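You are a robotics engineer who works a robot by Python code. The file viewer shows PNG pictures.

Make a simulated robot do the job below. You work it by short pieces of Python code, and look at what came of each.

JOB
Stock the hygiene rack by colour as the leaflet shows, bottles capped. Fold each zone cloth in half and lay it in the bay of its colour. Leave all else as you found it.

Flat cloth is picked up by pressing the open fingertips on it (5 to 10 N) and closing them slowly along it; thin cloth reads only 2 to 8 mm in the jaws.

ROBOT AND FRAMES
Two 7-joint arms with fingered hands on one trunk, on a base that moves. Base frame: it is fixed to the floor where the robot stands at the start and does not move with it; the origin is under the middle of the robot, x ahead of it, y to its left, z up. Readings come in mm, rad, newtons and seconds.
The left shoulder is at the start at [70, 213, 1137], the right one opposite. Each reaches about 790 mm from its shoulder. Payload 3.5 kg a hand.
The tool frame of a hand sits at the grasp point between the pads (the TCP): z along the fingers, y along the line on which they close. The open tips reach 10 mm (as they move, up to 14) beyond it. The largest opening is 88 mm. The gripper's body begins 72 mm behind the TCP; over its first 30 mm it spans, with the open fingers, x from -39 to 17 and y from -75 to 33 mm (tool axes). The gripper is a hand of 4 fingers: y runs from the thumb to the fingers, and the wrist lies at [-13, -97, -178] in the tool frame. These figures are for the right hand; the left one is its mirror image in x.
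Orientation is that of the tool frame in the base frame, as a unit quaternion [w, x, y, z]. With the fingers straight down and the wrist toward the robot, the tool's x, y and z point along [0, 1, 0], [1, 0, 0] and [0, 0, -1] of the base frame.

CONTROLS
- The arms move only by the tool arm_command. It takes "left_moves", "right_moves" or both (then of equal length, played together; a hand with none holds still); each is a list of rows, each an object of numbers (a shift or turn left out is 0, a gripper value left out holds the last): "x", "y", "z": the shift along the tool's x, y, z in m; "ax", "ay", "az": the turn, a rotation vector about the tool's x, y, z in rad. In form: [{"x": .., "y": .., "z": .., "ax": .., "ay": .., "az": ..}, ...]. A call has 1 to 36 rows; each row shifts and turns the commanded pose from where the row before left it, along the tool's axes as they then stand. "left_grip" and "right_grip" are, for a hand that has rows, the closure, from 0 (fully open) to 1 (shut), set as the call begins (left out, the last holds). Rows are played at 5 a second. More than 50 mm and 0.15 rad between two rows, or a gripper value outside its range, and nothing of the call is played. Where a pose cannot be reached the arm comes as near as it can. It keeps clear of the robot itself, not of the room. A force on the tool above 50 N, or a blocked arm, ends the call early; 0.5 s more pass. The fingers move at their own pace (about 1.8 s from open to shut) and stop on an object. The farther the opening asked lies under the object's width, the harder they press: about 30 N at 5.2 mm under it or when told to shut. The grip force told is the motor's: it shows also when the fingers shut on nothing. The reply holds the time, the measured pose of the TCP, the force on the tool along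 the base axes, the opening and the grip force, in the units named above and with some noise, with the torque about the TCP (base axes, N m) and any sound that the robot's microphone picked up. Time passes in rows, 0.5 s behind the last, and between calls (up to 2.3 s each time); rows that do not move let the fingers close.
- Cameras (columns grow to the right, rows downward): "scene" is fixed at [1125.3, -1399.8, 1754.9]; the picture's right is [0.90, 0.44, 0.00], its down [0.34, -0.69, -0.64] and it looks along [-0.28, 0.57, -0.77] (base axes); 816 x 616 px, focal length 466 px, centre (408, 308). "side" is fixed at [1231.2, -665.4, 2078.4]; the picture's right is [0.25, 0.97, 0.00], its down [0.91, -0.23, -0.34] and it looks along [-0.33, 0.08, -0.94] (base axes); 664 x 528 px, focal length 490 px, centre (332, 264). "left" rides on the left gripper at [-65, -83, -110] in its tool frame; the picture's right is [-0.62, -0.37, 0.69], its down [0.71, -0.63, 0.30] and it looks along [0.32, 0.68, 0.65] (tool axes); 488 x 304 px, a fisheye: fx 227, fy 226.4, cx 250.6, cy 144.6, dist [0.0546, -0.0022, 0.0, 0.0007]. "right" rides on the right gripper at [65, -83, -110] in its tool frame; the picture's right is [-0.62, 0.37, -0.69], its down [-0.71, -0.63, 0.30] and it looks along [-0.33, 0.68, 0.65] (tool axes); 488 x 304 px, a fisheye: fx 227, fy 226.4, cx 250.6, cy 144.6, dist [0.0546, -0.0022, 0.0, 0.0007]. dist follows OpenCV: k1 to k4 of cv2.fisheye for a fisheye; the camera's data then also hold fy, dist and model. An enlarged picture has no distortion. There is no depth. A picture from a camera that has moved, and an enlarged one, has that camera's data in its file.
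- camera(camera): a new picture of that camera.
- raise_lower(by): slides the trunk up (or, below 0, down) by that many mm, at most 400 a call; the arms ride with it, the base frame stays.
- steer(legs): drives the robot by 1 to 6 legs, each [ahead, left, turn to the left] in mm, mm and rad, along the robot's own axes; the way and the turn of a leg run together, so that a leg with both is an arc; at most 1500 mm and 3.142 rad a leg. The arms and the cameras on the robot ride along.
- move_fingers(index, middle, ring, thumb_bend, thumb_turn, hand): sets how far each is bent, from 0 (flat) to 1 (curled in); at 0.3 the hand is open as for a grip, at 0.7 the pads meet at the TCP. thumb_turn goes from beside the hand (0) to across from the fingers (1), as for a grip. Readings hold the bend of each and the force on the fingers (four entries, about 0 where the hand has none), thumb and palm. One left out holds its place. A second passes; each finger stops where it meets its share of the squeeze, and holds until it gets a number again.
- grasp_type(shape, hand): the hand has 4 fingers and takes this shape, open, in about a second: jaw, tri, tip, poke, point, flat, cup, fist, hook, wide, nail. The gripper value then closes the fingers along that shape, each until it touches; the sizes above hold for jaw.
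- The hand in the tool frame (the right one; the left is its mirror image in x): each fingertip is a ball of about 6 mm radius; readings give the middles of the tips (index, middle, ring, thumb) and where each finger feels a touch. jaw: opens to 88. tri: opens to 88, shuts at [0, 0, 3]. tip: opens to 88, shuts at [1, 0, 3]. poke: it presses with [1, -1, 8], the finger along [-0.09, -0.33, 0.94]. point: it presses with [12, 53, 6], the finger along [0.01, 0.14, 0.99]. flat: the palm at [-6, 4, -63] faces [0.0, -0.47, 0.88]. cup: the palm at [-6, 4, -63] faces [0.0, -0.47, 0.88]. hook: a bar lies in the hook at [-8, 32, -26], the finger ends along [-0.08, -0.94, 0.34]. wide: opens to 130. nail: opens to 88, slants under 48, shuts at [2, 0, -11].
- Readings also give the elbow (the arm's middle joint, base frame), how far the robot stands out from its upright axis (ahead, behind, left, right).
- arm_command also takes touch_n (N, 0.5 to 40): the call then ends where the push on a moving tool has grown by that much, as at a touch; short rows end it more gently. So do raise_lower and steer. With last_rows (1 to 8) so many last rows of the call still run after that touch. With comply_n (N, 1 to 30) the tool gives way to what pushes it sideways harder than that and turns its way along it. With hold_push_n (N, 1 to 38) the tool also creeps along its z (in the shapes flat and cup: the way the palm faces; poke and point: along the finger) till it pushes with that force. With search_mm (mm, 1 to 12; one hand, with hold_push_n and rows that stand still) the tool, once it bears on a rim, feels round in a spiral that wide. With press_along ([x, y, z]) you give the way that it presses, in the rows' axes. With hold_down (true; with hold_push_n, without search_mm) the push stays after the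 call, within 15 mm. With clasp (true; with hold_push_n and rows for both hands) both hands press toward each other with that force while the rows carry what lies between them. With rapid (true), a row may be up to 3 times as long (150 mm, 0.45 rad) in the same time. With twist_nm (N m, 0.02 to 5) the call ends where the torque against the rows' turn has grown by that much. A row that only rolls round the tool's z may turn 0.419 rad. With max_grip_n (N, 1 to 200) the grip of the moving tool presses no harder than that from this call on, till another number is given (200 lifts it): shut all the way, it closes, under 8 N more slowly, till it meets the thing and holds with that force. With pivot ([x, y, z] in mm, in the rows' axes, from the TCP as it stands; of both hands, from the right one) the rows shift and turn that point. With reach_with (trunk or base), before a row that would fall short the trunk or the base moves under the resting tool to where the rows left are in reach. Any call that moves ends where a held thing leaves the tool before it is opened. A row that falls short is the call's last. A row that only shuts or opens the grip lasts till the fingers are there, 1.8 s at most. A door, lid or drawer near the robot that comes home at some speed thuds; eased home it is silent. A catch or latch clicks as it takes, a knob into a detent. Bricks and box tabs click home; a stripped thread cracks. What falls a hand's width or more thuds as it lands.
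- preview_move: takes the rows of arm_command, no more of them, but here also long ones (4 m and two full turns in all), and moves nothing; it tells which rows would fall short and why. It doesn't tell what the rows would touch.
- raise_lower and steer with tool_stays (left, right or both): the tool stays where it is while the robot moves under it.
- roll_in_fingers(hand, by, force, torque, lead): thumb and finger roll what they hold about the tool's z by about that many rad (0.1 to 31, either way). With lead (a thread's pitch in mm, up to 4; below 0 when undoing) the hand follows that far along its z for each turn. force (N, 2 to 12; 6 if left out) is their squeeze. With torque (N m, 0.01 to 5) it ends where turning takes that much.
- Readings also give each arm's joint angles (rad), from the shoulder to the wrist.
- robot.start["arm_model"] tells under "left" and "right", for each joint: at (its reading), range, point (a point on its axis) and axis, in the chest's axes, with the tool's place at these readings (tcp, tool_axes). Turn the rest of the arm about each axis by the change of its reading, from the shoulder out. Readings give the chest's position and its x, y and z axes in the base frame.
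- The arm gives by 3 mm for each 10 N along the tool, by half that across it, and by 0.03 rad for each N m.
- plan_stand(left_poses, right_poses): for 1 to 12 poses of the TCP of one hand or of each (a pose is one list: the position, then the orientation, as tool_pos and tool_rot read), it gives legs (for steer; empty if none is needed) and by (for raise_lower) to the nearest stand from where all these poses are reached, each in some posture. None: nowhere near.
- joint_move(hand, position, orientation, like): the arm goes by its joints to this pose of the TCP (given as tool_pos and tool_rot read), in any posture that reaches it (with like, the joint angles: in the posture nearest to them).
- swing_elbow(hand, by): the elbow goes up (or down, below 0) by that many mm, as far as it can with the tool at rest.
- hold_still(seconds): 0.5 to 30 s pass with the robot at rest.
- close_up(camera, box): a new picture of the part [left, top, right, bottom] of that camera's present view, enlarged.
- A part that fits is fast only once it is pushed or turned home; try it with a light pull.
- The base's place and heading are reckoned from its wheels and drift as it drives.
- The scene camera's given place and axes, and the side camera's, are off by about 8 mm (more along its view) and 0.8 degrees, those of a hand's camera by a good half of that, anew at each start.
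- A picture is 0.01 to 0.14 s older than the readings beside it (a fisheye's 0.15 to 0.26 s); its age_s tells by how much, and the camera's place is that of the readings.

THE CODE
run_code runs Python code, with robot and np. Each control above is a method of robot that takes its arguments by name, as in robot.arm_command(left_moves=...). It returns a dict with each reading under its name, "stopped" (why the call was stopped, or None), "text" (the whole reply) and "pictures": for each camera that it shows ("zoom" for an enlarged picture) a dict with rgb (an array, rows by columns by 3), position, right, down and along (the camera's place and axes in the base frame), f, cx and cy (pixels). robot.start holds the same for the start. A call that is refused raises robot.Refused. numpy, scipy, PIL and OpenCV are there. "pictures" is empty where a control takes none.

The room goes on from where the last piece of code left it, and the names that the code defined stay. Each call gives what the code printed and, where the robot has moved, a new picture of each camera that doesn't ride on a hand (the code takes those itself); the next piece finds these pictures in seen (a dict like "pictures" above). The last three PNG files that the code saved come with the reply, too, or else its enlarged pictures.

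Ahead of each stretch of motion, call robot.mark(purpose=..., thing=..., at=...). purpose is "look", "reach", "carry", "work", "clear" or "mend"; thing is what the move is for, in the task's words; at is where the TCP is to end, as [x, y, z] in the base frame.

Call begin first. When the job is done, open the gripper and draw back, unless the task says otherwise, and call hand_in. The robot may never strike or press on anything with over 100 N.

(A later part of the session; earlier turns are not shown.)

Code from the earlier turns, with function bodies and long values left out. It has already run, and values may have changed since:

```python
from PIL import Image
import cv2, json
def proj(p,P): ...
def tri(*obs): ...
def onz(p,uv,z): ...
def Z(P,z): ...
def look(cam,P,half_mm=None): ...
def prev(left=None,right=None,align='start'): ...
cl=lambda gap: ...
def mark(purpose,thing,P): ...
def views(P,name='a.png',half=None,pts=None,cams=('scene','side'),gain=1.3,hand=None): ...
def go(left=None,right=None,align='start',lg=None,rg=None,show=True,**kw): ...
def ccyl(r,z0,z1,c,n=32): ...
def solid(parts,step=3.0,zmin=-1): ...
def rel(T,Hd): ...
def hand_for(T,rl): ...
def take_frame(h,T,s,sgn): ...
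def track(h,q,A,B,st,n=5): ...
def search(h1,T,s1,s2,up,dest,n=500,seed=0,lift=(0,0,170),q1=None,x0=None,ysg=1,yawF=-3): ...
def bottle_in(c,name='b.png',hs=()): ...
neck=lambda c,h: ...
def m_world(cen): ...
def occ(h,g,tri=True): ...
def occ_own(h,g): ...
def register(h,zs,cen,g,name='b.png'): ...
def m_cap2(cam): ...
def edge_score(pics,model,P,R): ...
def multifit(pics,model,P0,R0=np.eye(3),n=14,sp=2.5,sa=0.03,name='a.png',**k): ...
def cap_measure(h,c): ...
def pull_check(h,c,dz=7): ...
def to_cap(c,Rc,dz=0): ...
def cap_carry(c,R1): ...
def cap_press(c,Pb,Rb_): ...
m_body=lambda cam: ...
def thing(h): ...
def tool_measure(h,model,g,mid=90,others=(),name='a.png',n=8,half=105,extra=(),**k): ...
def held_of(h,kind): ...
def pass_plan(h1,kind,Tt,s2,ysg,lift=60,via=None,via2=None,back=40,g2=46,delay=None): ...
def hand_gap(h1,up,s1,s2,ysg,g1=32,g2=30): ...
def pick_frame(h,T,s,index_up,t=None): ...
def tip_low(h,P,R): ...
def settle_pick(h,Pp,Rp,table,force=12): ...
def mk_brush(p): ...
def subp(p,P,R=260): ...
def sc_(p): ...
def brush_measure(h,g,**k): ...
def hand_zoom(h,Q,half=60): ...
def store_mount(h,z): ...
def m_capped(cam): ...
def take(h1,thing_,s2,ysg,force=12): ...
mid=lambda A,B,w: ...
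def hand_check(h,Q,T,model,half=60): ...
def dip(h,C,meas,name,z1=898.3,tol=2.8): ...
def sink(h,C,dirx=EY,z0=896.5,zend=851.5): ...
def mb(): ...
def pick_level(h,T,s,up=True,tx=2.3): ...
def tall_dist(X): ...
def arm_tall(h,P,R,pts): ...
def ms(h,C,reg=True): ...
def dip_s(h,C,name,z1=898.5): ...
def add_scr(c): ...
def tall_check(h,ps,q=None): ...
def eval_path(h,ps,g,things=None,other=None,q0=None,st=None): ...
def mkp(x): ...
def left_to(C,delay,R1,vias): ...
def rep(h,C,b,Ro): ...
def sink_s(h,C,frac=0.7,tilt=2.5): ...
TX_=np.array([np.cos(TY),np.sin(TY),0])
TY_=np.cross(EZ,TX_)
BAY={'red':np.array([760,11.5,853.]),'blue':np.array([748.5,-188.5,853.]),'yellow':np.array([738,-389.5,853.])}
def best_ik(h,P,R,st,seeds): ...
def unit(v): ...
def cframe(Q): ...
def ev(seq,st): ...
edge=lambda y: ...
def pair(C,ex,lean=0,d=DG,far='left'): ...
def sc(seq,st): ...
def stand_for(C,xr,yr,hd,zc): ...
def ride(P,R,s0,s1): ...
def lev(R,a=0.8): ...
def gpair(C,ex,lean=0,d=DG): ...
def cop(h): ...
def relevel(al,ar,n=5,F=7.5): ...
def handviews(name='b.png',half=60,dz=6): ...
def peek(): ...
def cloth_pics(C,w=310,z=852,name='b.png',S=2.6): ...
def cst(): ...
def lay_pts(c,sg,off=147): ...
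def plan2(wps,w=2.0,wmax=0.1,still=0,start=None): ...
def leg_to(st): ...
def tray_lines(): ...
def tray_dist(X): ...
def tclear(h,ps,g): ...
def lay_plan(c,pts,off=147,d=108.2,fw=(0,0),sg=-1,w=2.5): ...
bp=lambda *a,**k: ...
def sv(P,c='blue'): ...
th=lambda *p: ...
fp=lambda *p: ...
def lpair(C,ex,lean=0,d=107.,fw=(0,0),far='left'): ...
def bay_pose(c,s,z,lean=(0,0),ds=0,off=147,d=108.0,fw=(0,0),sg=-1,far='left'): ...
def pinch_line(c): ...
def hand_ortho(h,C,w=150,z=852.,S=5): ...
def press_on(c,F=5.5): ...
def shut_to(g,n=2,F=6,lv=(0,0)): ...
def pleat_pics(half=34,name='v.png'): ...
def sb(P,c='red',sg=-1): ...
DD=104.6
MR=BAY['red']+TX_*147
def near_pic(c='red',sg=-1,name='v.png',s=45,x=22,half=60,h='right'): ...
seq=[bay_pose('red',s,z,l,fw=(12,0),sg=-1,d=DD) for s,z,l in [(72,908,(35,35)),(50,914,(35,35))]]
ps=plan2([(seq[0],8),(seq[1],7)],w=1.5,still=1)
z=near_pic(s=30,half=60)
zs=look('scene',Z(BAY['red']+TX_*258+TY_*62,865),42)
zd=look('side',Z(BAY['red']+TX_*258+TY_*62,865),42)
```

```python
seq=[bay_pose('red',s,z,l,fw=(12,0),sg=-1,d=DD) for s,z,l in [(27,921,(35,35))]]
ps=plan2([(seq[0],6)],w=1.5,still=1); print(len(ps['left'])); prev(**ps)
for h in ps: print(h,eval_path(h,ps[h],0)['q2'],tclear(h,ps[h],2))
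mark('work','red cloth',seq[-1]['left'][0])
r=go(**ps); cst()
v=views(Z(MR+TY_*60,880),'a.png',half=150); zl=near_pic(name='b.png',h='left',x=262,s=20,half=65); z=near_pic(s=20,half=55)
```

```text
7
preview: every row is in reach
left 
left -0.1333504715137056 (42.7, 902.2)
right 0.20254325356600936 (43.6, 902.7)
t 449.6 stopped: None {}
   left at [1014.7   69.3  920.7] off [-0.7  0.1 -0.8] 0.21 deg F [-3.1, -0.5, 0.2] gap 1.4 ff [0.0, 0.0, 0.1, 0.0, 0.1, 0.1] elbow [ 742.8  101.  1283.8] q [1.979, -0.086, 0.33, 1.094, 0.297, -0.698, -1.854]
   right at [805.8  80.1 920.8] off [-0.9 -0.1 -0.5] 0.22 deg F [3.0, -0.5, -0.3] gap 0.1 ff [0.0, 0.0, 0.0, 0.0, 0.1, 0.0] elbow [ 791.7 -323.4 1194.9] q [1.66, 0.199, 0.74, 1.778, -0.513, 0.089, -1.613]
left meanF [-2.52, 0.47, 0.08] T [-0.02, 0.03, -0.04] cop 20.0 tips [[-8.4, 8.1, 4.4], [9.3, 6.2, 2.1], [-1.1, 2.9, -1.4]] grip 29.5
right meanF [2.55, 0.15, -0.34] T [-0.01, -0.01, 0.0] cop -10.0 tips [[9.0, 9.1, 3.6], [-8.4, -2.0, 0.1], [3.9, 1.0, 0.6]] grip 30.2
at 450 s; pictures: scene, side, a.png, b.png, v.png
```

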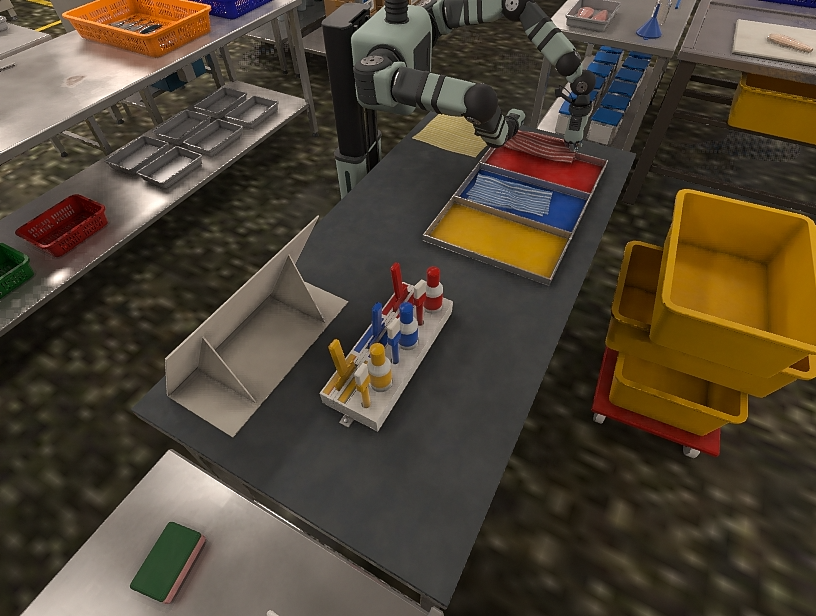

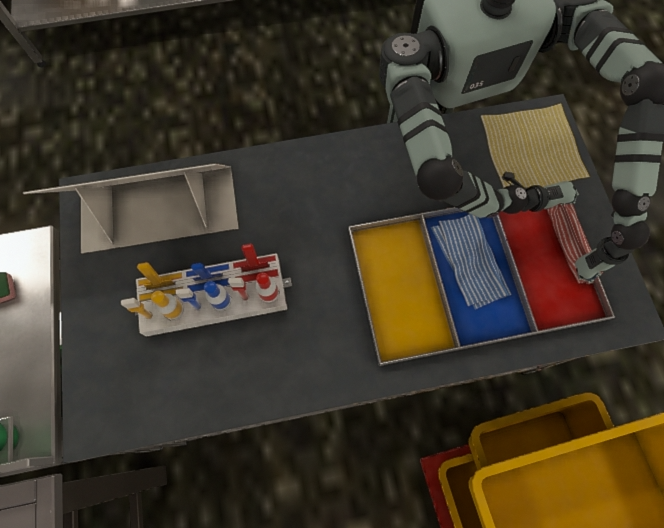

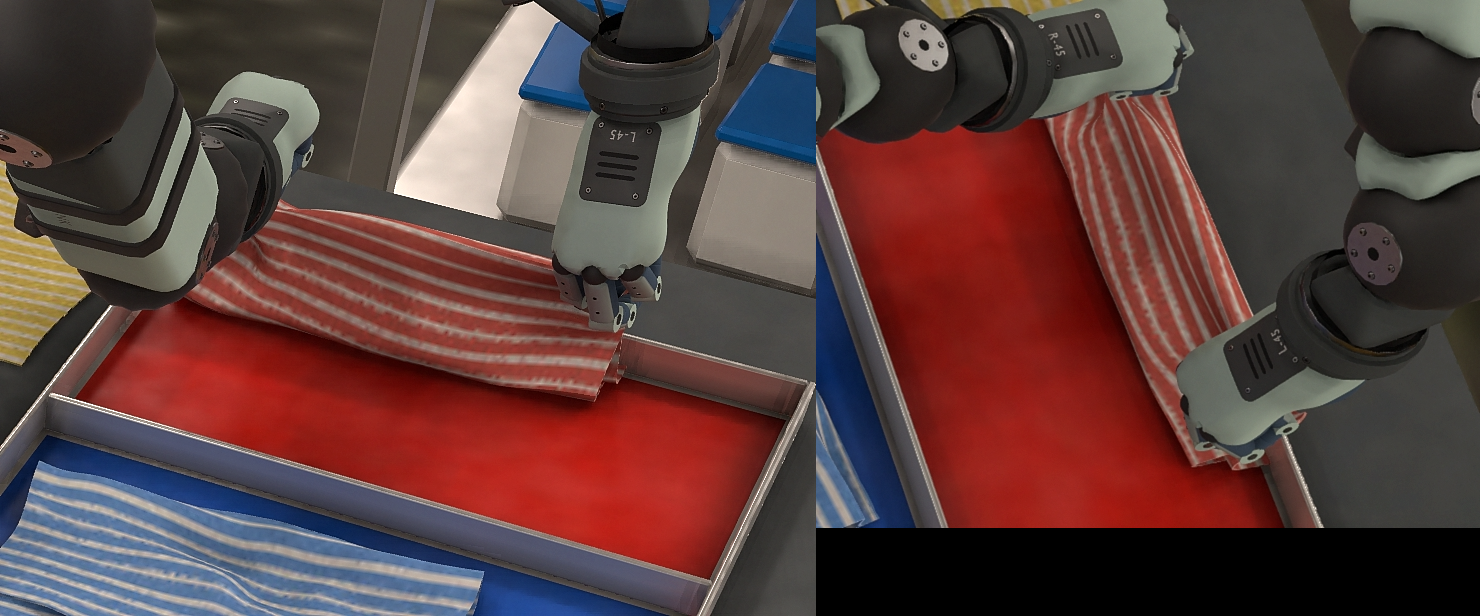

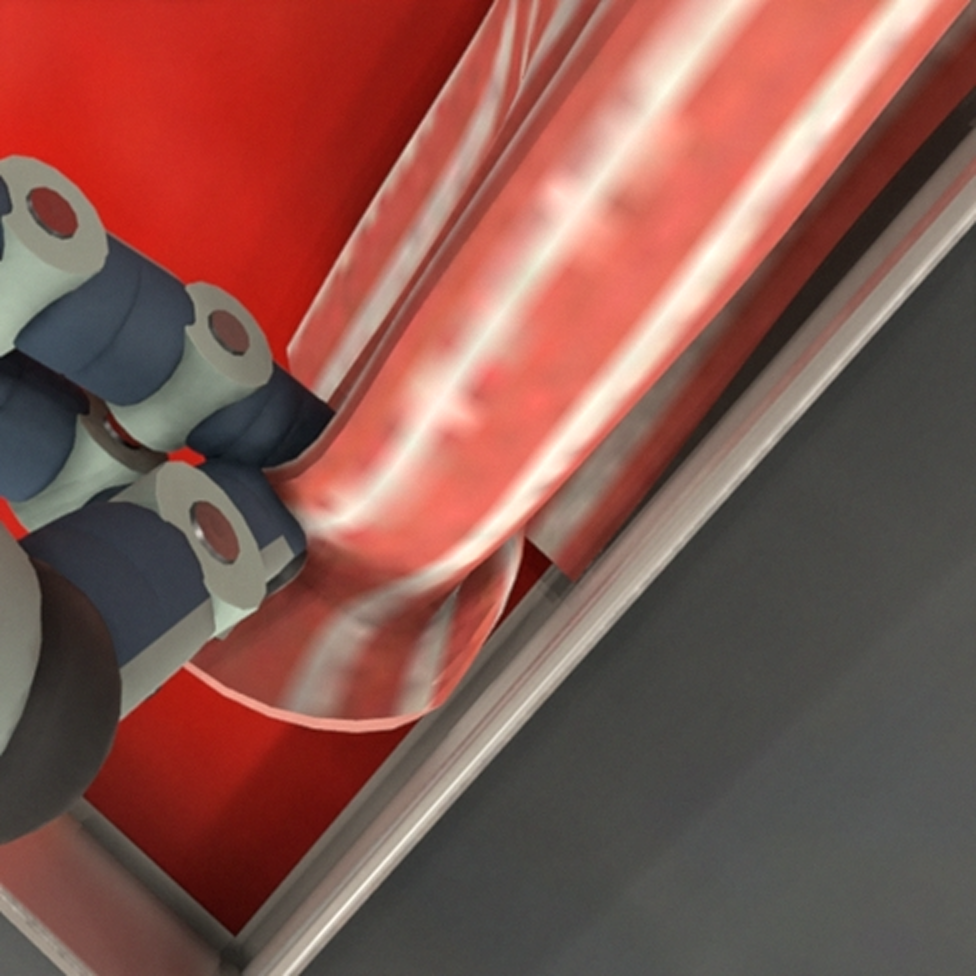

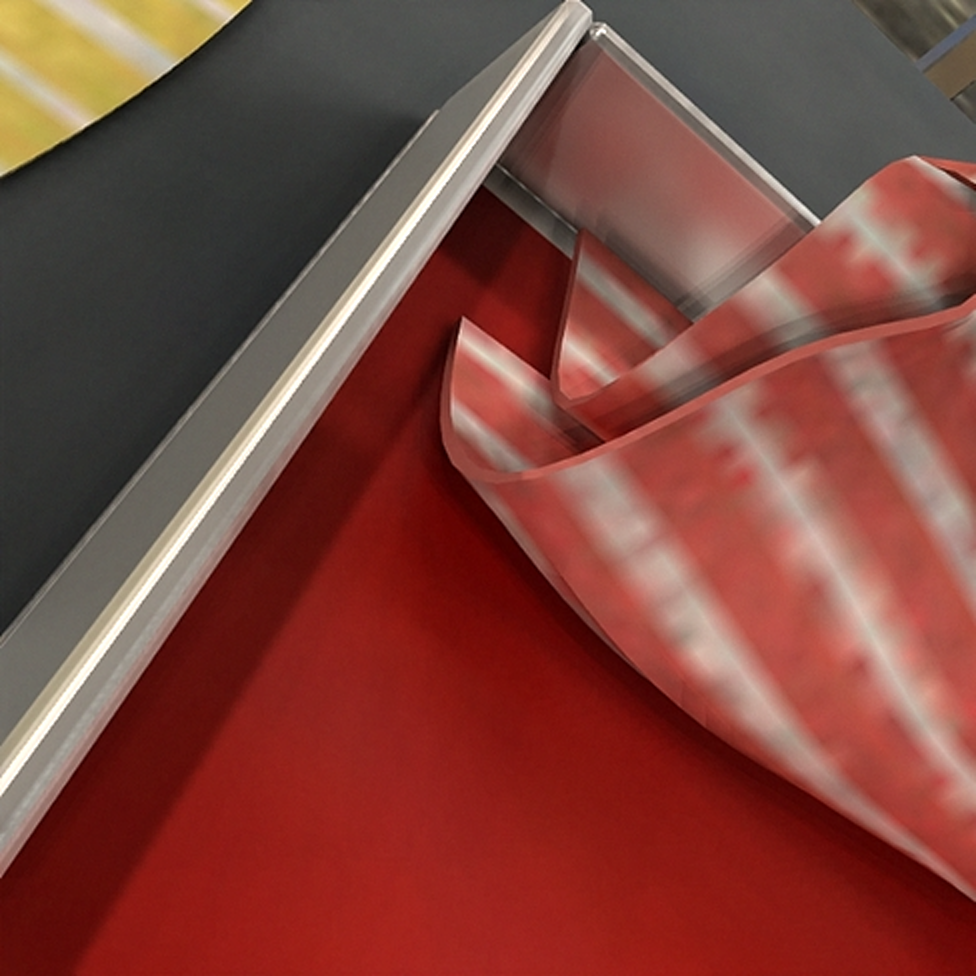

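```python
print('under near',sb(onz(z,(462/2,318/2),855.5)),'top',sb(onz(z,(580/2,232/2),856)),'kink',sb(onz(z,(445/2,450/2),855)),'top kink',sb(onz(z,(555/2,400/2),858)))
seq=[bay_pose('red',s,z_,l,fw=(12,0),sg=-1,d=DD) for s,z_,l in [(22,936,(33,33)),(9,942,(32,32))]]
ps=plan2([(seq[0],6),(seq[1],6)],w=1.5,still=1); print(len(ps['left'])); prev(**ps)
for h in ps: print(h,eval_path(h,ps[h],0)['q2'],tclear(h,ps[h],2))
mark('work','red cloth',seq[-1]['left'][0])
r=go(**ps); cst()
v=views(Z(MR+TY_*70,885),'a.png',half=150); zl=near_pic(name='b.png',h='left',x=262,s=15,half=65); z=near_pic(s=15,half=50)
```

```text
under near [  6.8  18.1 855.5] top [ 13.7  -6.1 856. ] kink [ 12.3  33.5 855. ] top kink [ 19.2  22.2 858. ]
8
preview: every row is in reach
left 
left -0.09036812771935682 (43.5, 910.2)
right 0.15008194774521583 (44.6, 911.0)
t 451.3 stopped: None {}
   left at [1016.1   87.6  941.8] off [ 0.6  1.  -0.6] 0.30 deg F [-3.4, 0.2, -0.9] gap 1.4 ff [0.0, 0.1, 0.0, 0.1, 0.1, 0.1] elbow [ 738.6  125.9 1291.3] q [2.028, -0.014, 0.332, 1.122, 0.257, -0.733, -1.88]
   right at [807.2  98.2 942.2] off [0.6 0.  0.5] 0.03 deg F [3.6, -0.3, 0.0] gap 0.1 ff [0.1, 0.0, 0.1, 0.1, 0.1, 0.0] elbow [ 792.1 -306.6 1224.4] q [1.749, 0.145, 0.784, 1.778, -0.41, 0.117, -1.497]
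left meanF [-2.52, 0.47, 0.08] T [-0.01, 0.05, 0.01] cop 10.0 tips [[-8.4, 8.1, 4.4], [9.3, 6.2, 2.1], [-1.1, 2.9, -1.4]] grip 29.3
right meanF [2.55, 0.15, -0.34] T [0.01, -0.03, 0.03] cop 10.0 tips [[9.0, 9.1, 3.6], [-8.4, -2.0, 0.1], [3.9, 1.0, 0.6]] grip 29.8
at 451 s; pictures: scene, side, a.png, b.png, v.png
```

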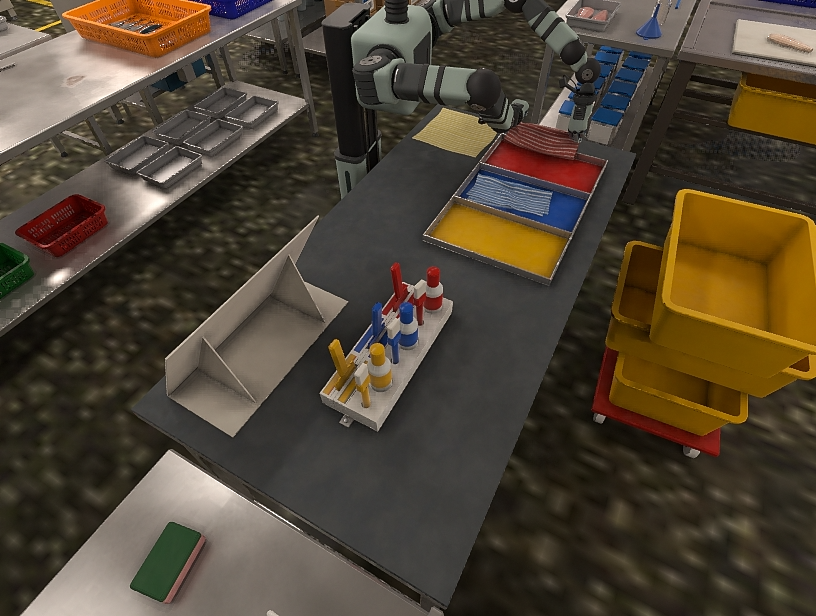

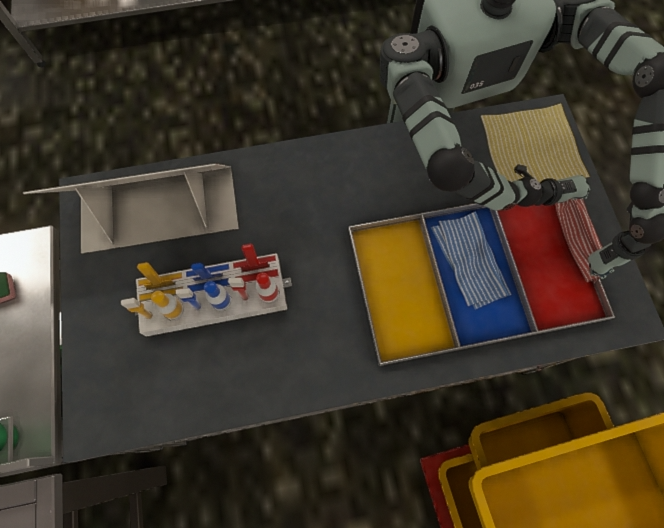

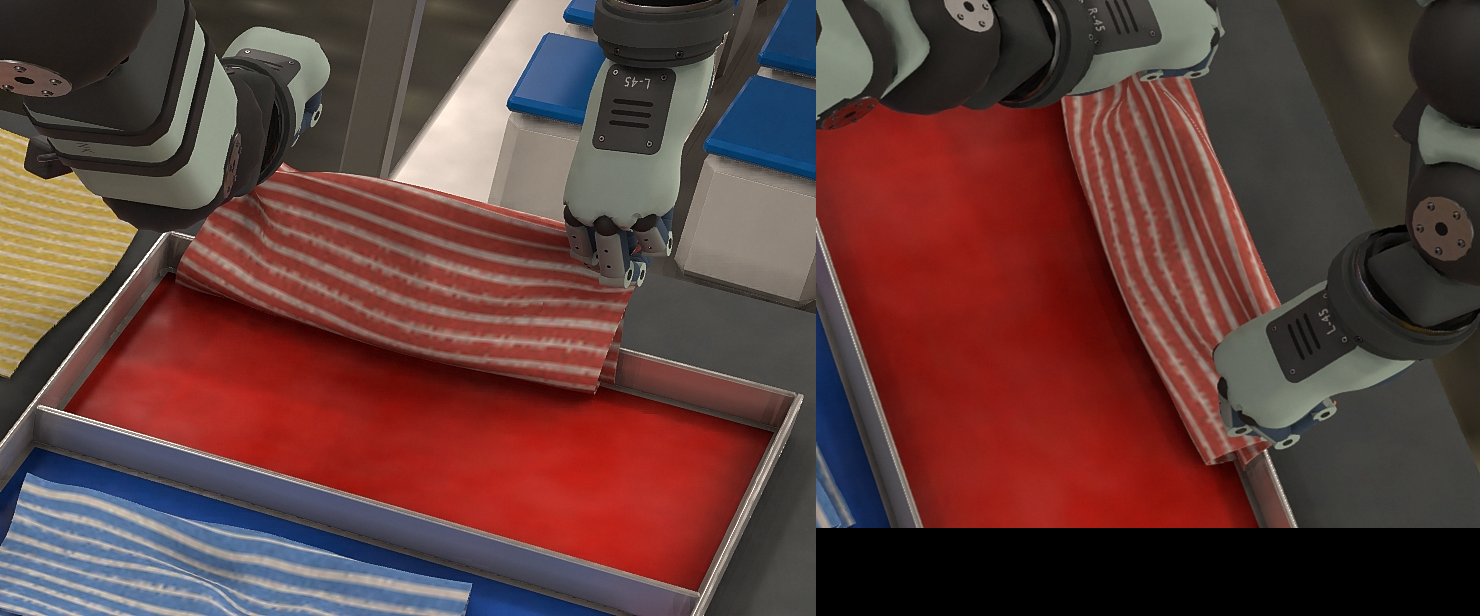

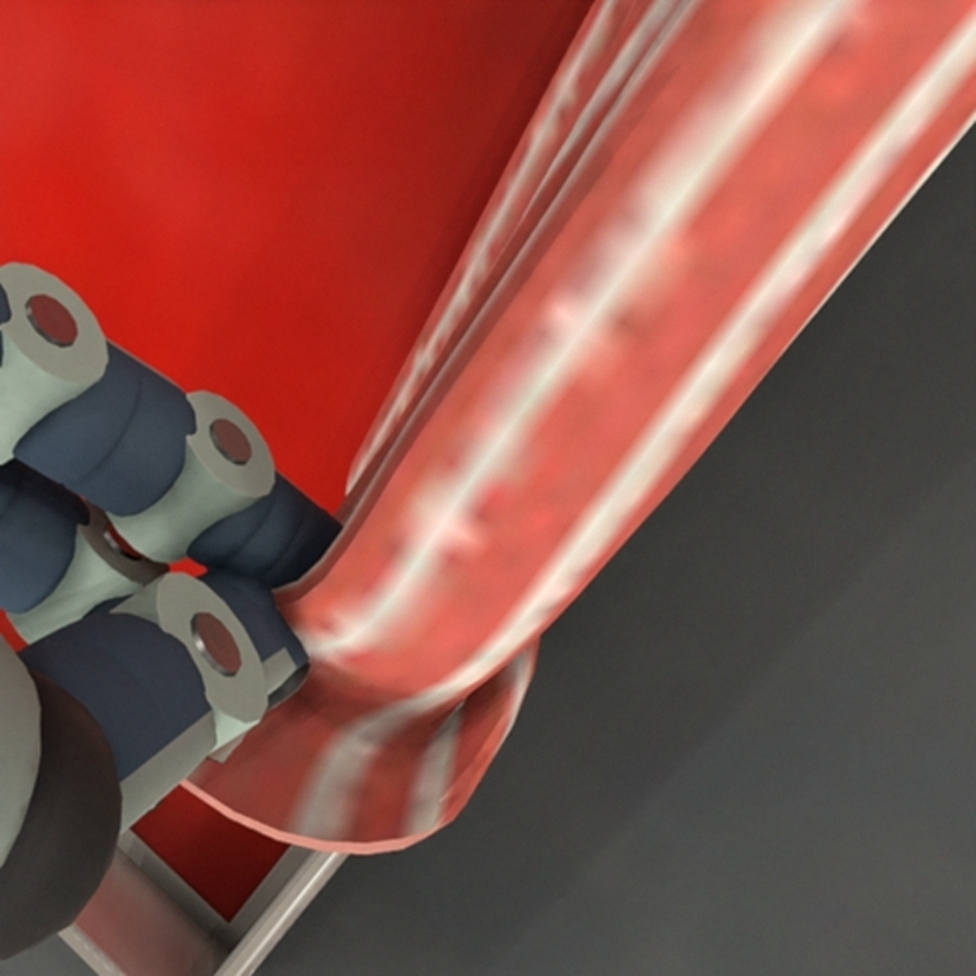

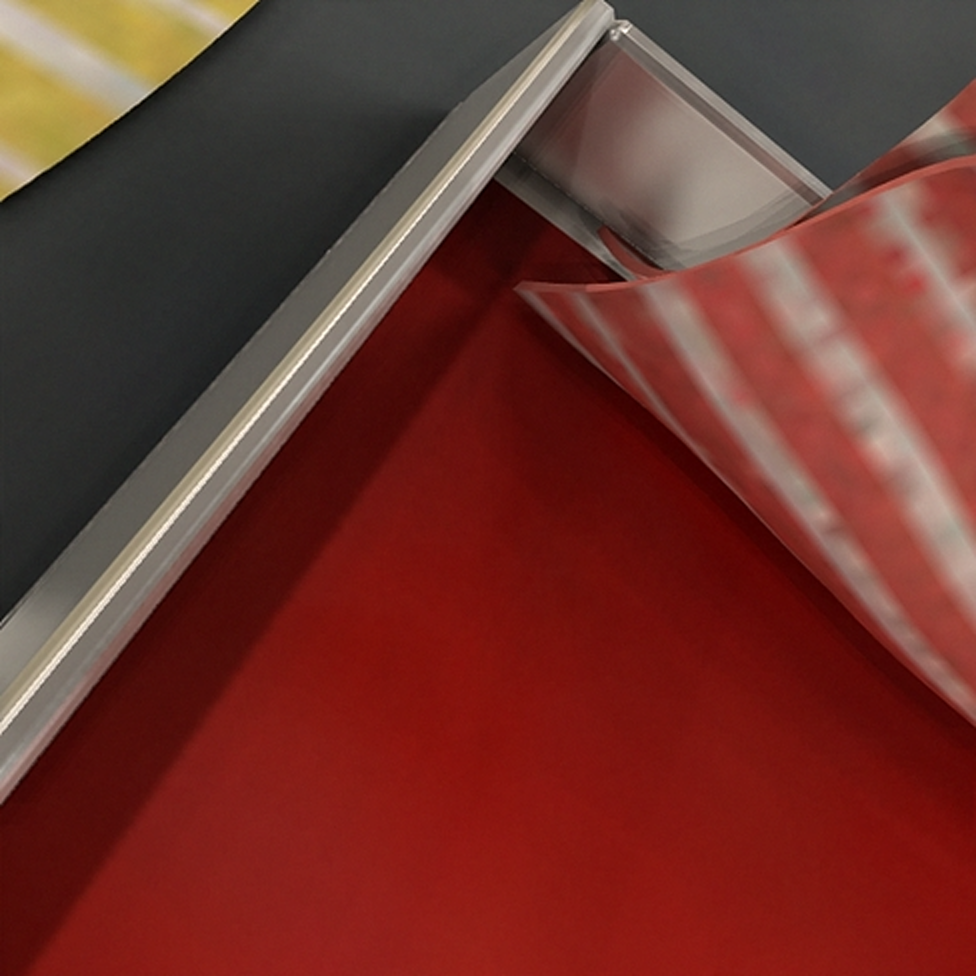

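```python
print('under near',sb(onz(z,(516/2,288/2),855.5)),'top',sb(onz(z,(601/2,230/2),856)))
print('far kink',sb(tri((v['scene'],(596,393)),(v['side'],(1207-816,465)))[0]))
zs=look('scene',Z(BAY['red']+TX_*258+TY_*80,865),42); zd=look('side',Z(BAY['red']+TX_*258+TY_*80,865),42)
def crop(z_,P,hw=70,k=5):
    u,v_=np.round(proj(z_,np.array([P])).ravel()).astype(int); u0,v0=max(u-hw,0),max(v_-hw,0)
    im=np.clip(z_['rgb'][v0:v0+2*hw,u0:u0+2*hw]*1.5,0,255).astype(np.uint8); im=cv2.resize(im,None,fx=k,fy=k,interpolation=cv2.INTER_CUBIC)
    return cv2.copyMakeBorder(im,0,2*hw*k-im.shape[0],0,2*hw*k-im.shape[1],cv2.BORDER_CONSTANT),(u0,v0,k)
Pq=Z(BAY['red']+TX_*258+TY_*80,862)
i1,c1=crop(zs,Pq); i2,c2=crop(zd,Pq); Image.fromarray(np.hstack([i1,i2])).save('a.png'); print(c1,c2)
```

```text
under near [  9.2   8.  855.5] top [ 13.7  -4.9 856. ]
far kink [260.3  23.2 861. ]
(np.int64(339), np.int64(243), 5) (np.int64(258), np.int64(195), 5)
at 451 s; pictures: a.png
```

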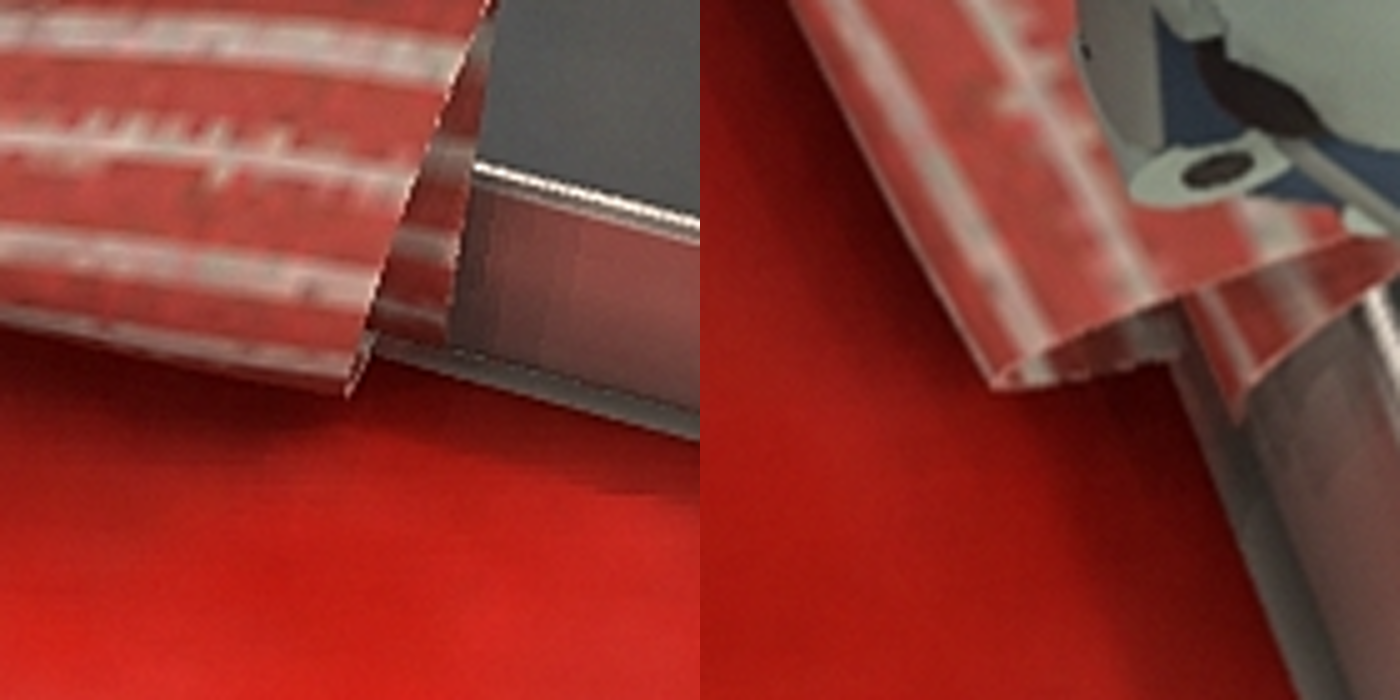

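```python
seq=[bay_pose('red',s,z_,l,fw=(12,0),sg=-1,d=DD) for s,z_,l in [(21,931,(31,31)),(36,913,(29,29)),(52,899,(27,27)),(66,891,(25,25))]]
ps=plan2([(q,7) for q in seq],w=1.5,still=1); print(len(ps['left'])); prev(**ps)
for h in ps: print(h,eval_path(h,ps[h],0)['q2'],tclear(h,ps[h],2))
mark('work','red cloth',seq[-1]['left'][0])
r=go(**ps); cst()
v=views(Z(MR+TY_*50,875),'a.png',half=150); zl=near_pic(name='b.png',h='left',x=262,s=35,half=65); z=near_pic(s=30,half=55)
```

```text
14
preview: every row is in reach
left 
left -0.041972757971412554 (41.6, 879.3)
right 0.15149745350761487 (34.1, 880.1)
t 454.3 stopped: None {}
   left at [1013.2   30.3  891.1] off [0.7 0.  0.2] 0.24 deg F [-3.4, -0.1, 0.3] gap 1.4 ff [0.0, 0.0, 0.0, 0.0, 0.0, 0.0] elbow [ 747.   118.  1256.5] q [1.888, -0.037, 0.41, 1.056, 0.192, -0.67, -1.815]
   right at [804.3  41.6 890.9] off [ 0.7  1.2 -0.2] 0.32 deg F [3.6, -0.4, -0.2] gap 0.1 ff [0.0, 0.1, 0.0, 0.0, 0.0, 0.0] elbow [ 792.4 -326.9 1216.5] q [1.738, 0.208, 0.661, 1.836, -0.408, 0.103, -1.567]
left meanF [-2.52, 0.47, 0.08] T [-0.03, 0.03, 0.0] cop 30.0 tips [[-8.4, 8.1, 4.4], [9.3, 6.2, 2.1], [-1.1, 2.9, -1.4]] grip 30.0
right meanF [2.55, 0.15, -0.34] T [0.05, -0.02, 0.04] cop 50.0 tips [[9.0, 9.1, 3.6], [-8.4, -2.0, 0.1], [3.9, 1.0, 0.6]] grip 30.2
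at 454 s; pictures: scene, side, a.png, b.png, v.png
```

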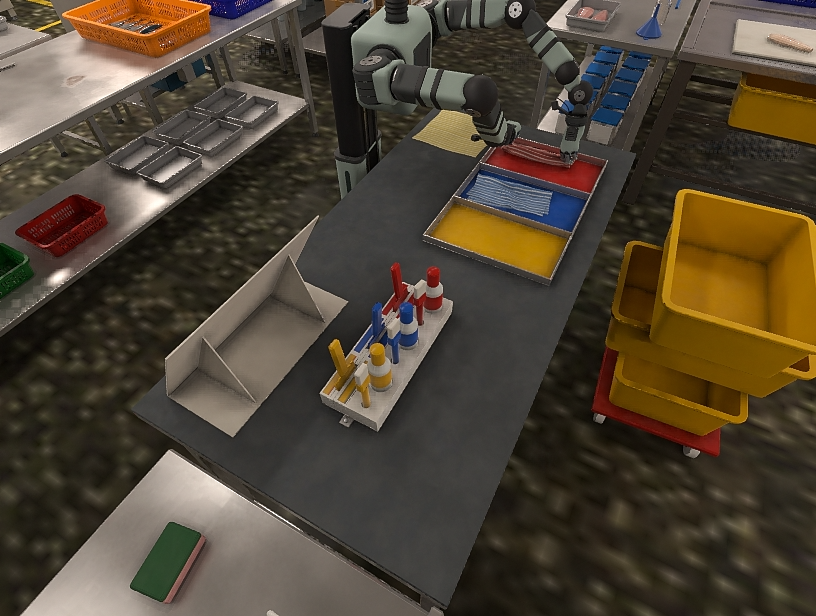

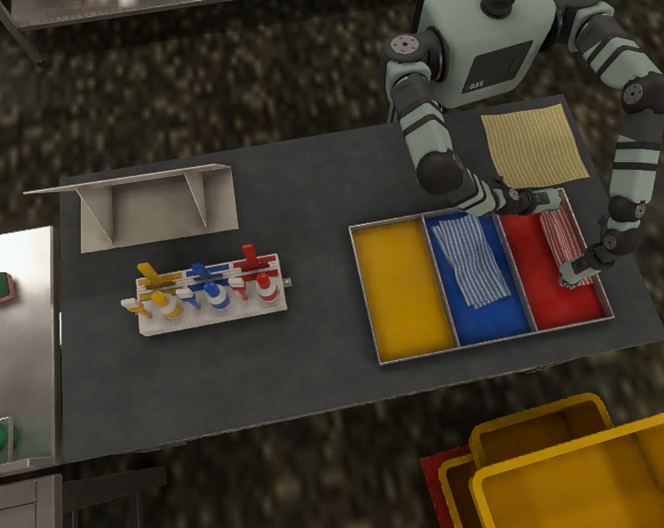

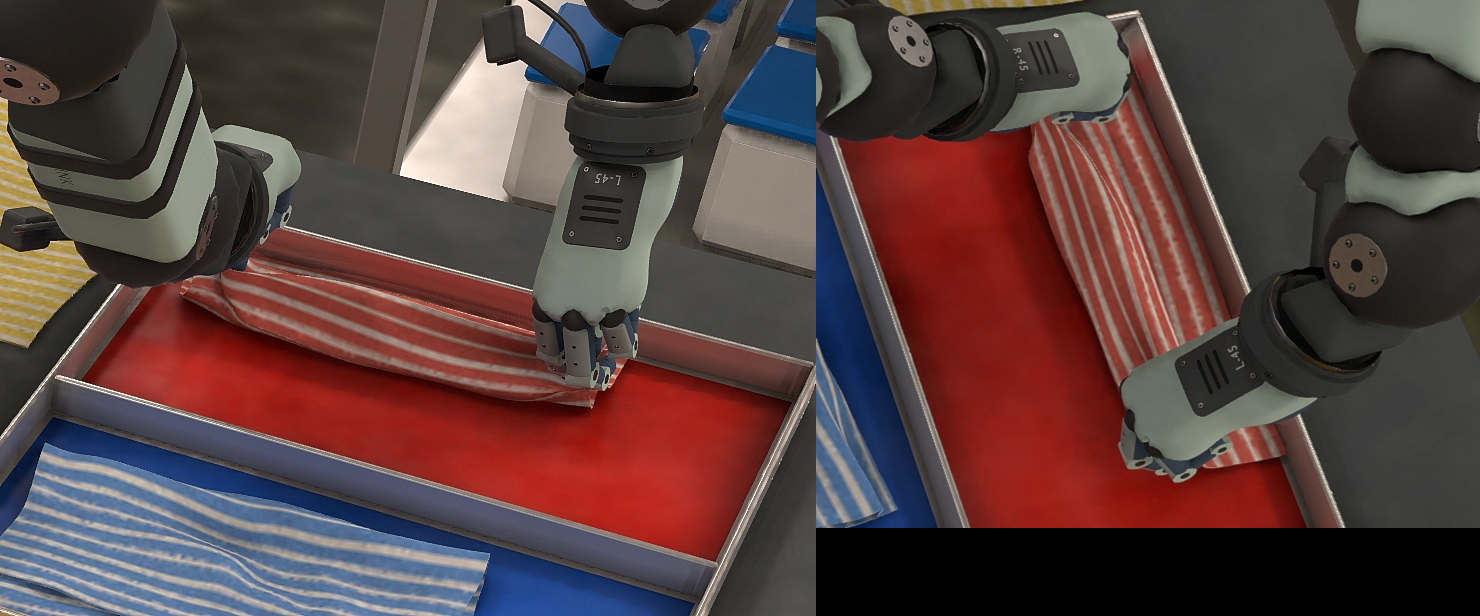

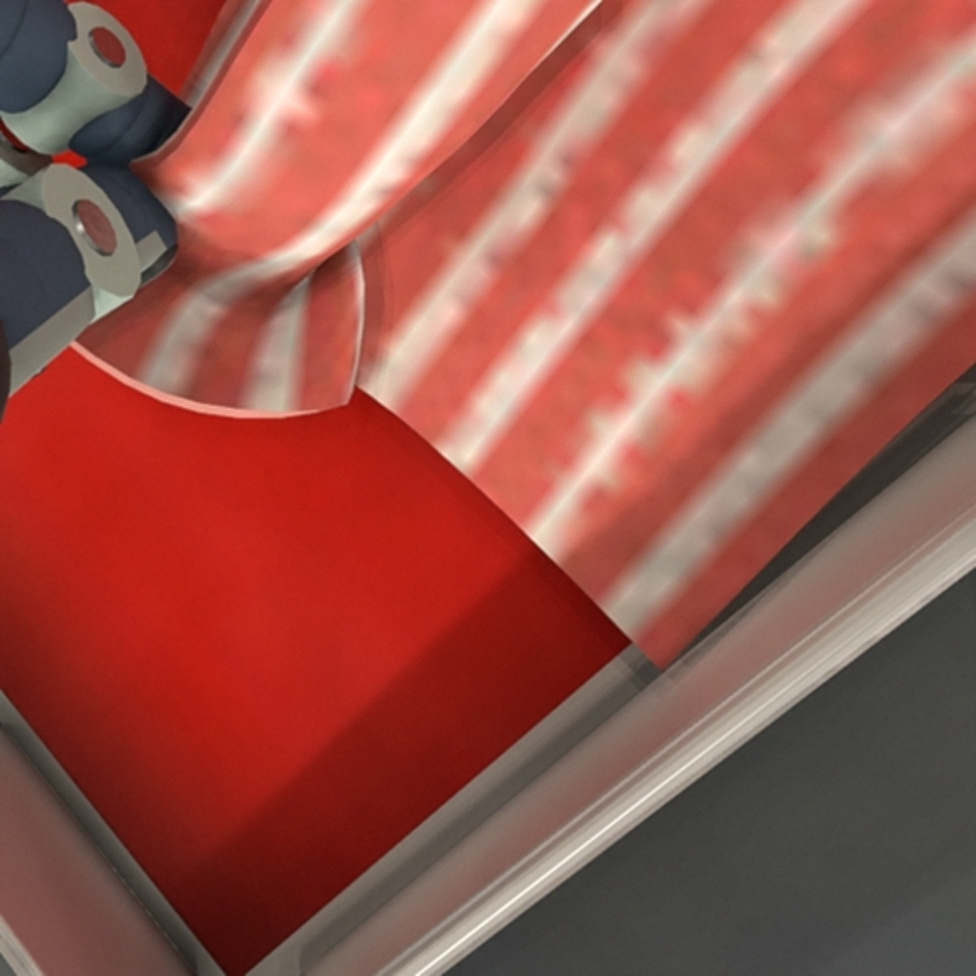

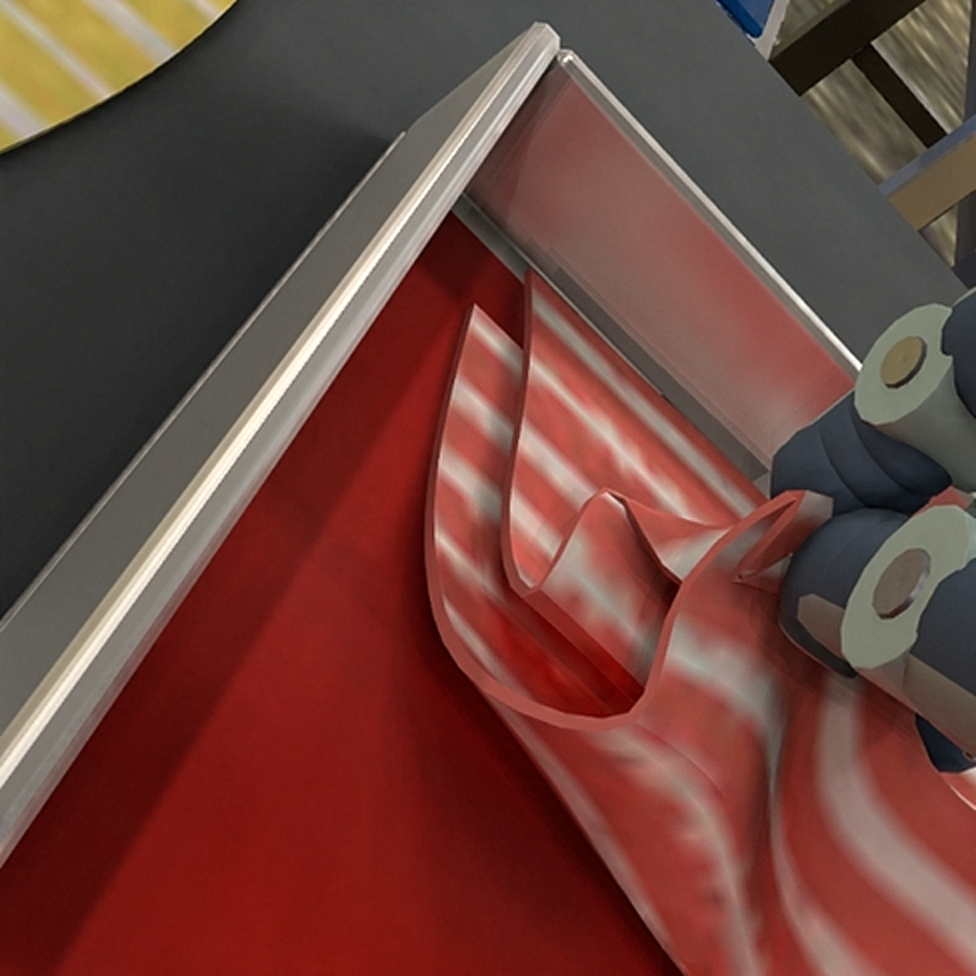

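```python
print('under near',sb(onz(z,(474/2,305/2),855.5)),'top',sb(onz(z,(529/2,270/2),857)))
G=bay_pose('red',74,891,(14,14),fw=(12,0),sg=-1,d=DD)
ps=plan2([(G,3)],w=1.5,wmax=0.05,still=1); print(len(ps['left'])); prev(**ps)
for h in ps: print(h,eval_path(h,ps[h],0)['q2'],tclear(h,ps[h],62))
mark('clear','red cloth',G['left'][0])
r=go(**ps,lg=cl(62),rg=cl(62)); cst()
v=views(Z(MR+TY_*30,870),'a.png',half=160); handviews('v.png',half=70,dz=15); a,b=cloth_pics(MR,w=330,z=856,S=2.3)
```

```text
under near [  8.4  13.7 855.5] top [ 11.5   2.  857. ]
7
preview: every row is in reach
left 
left -0.03528208077987365 (36.0, 867.4)
right 0.13004112290176661 (36.0, 867.6)
t 456.2 stopped: None {}
   left at [1012.7   22.4  891.2] off [0.6 0.3 0.7] 0.42 deg F [0.0, -0.2, -0.2] gap 60.5 ff [0.0, 0.1, 0.0, 0.0, 0.1, 0.1] elbow [ 752.2  153.9 1247.6] q [1.857, 0.093, 0.492, 1.073, 0.077, -0.677, -1.826]
   right at [803.   33.2 890.9] off [-1.7 -0.1 -0.2] 0.31 deg F [-0.4, -0.9, 0.2] gap 60.3 ff [0.0, 0.0, 0.1, 0.0, 0.0, 0.1] elbow [ 786.  -308.2 1253.9] q [1.871, 0.138, 0.689, 1.868, -0.185, 0.105, -1.405]
left meanF [-2.52, 0.47, 0.08] T [0.01, -0.01, -0.01] cop -10.0 tips [[-7.5, 37.2, 3.1], [7.7, 38.2, 3.2], [0.5, -38.1, 2.3]] grip 0.0
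right meanF [2.55, 0.15, -0.34] T [-0.02, 0.03, -0.03] cop -20.0 tips [[6.8, 37.2, 2.8], [-7.4, 37.6, 2.7], [-0.6, -38.1, 1.6]] grip 0.0
at 456 s; pictures: scene, side, a.png, v.png, b.png
```

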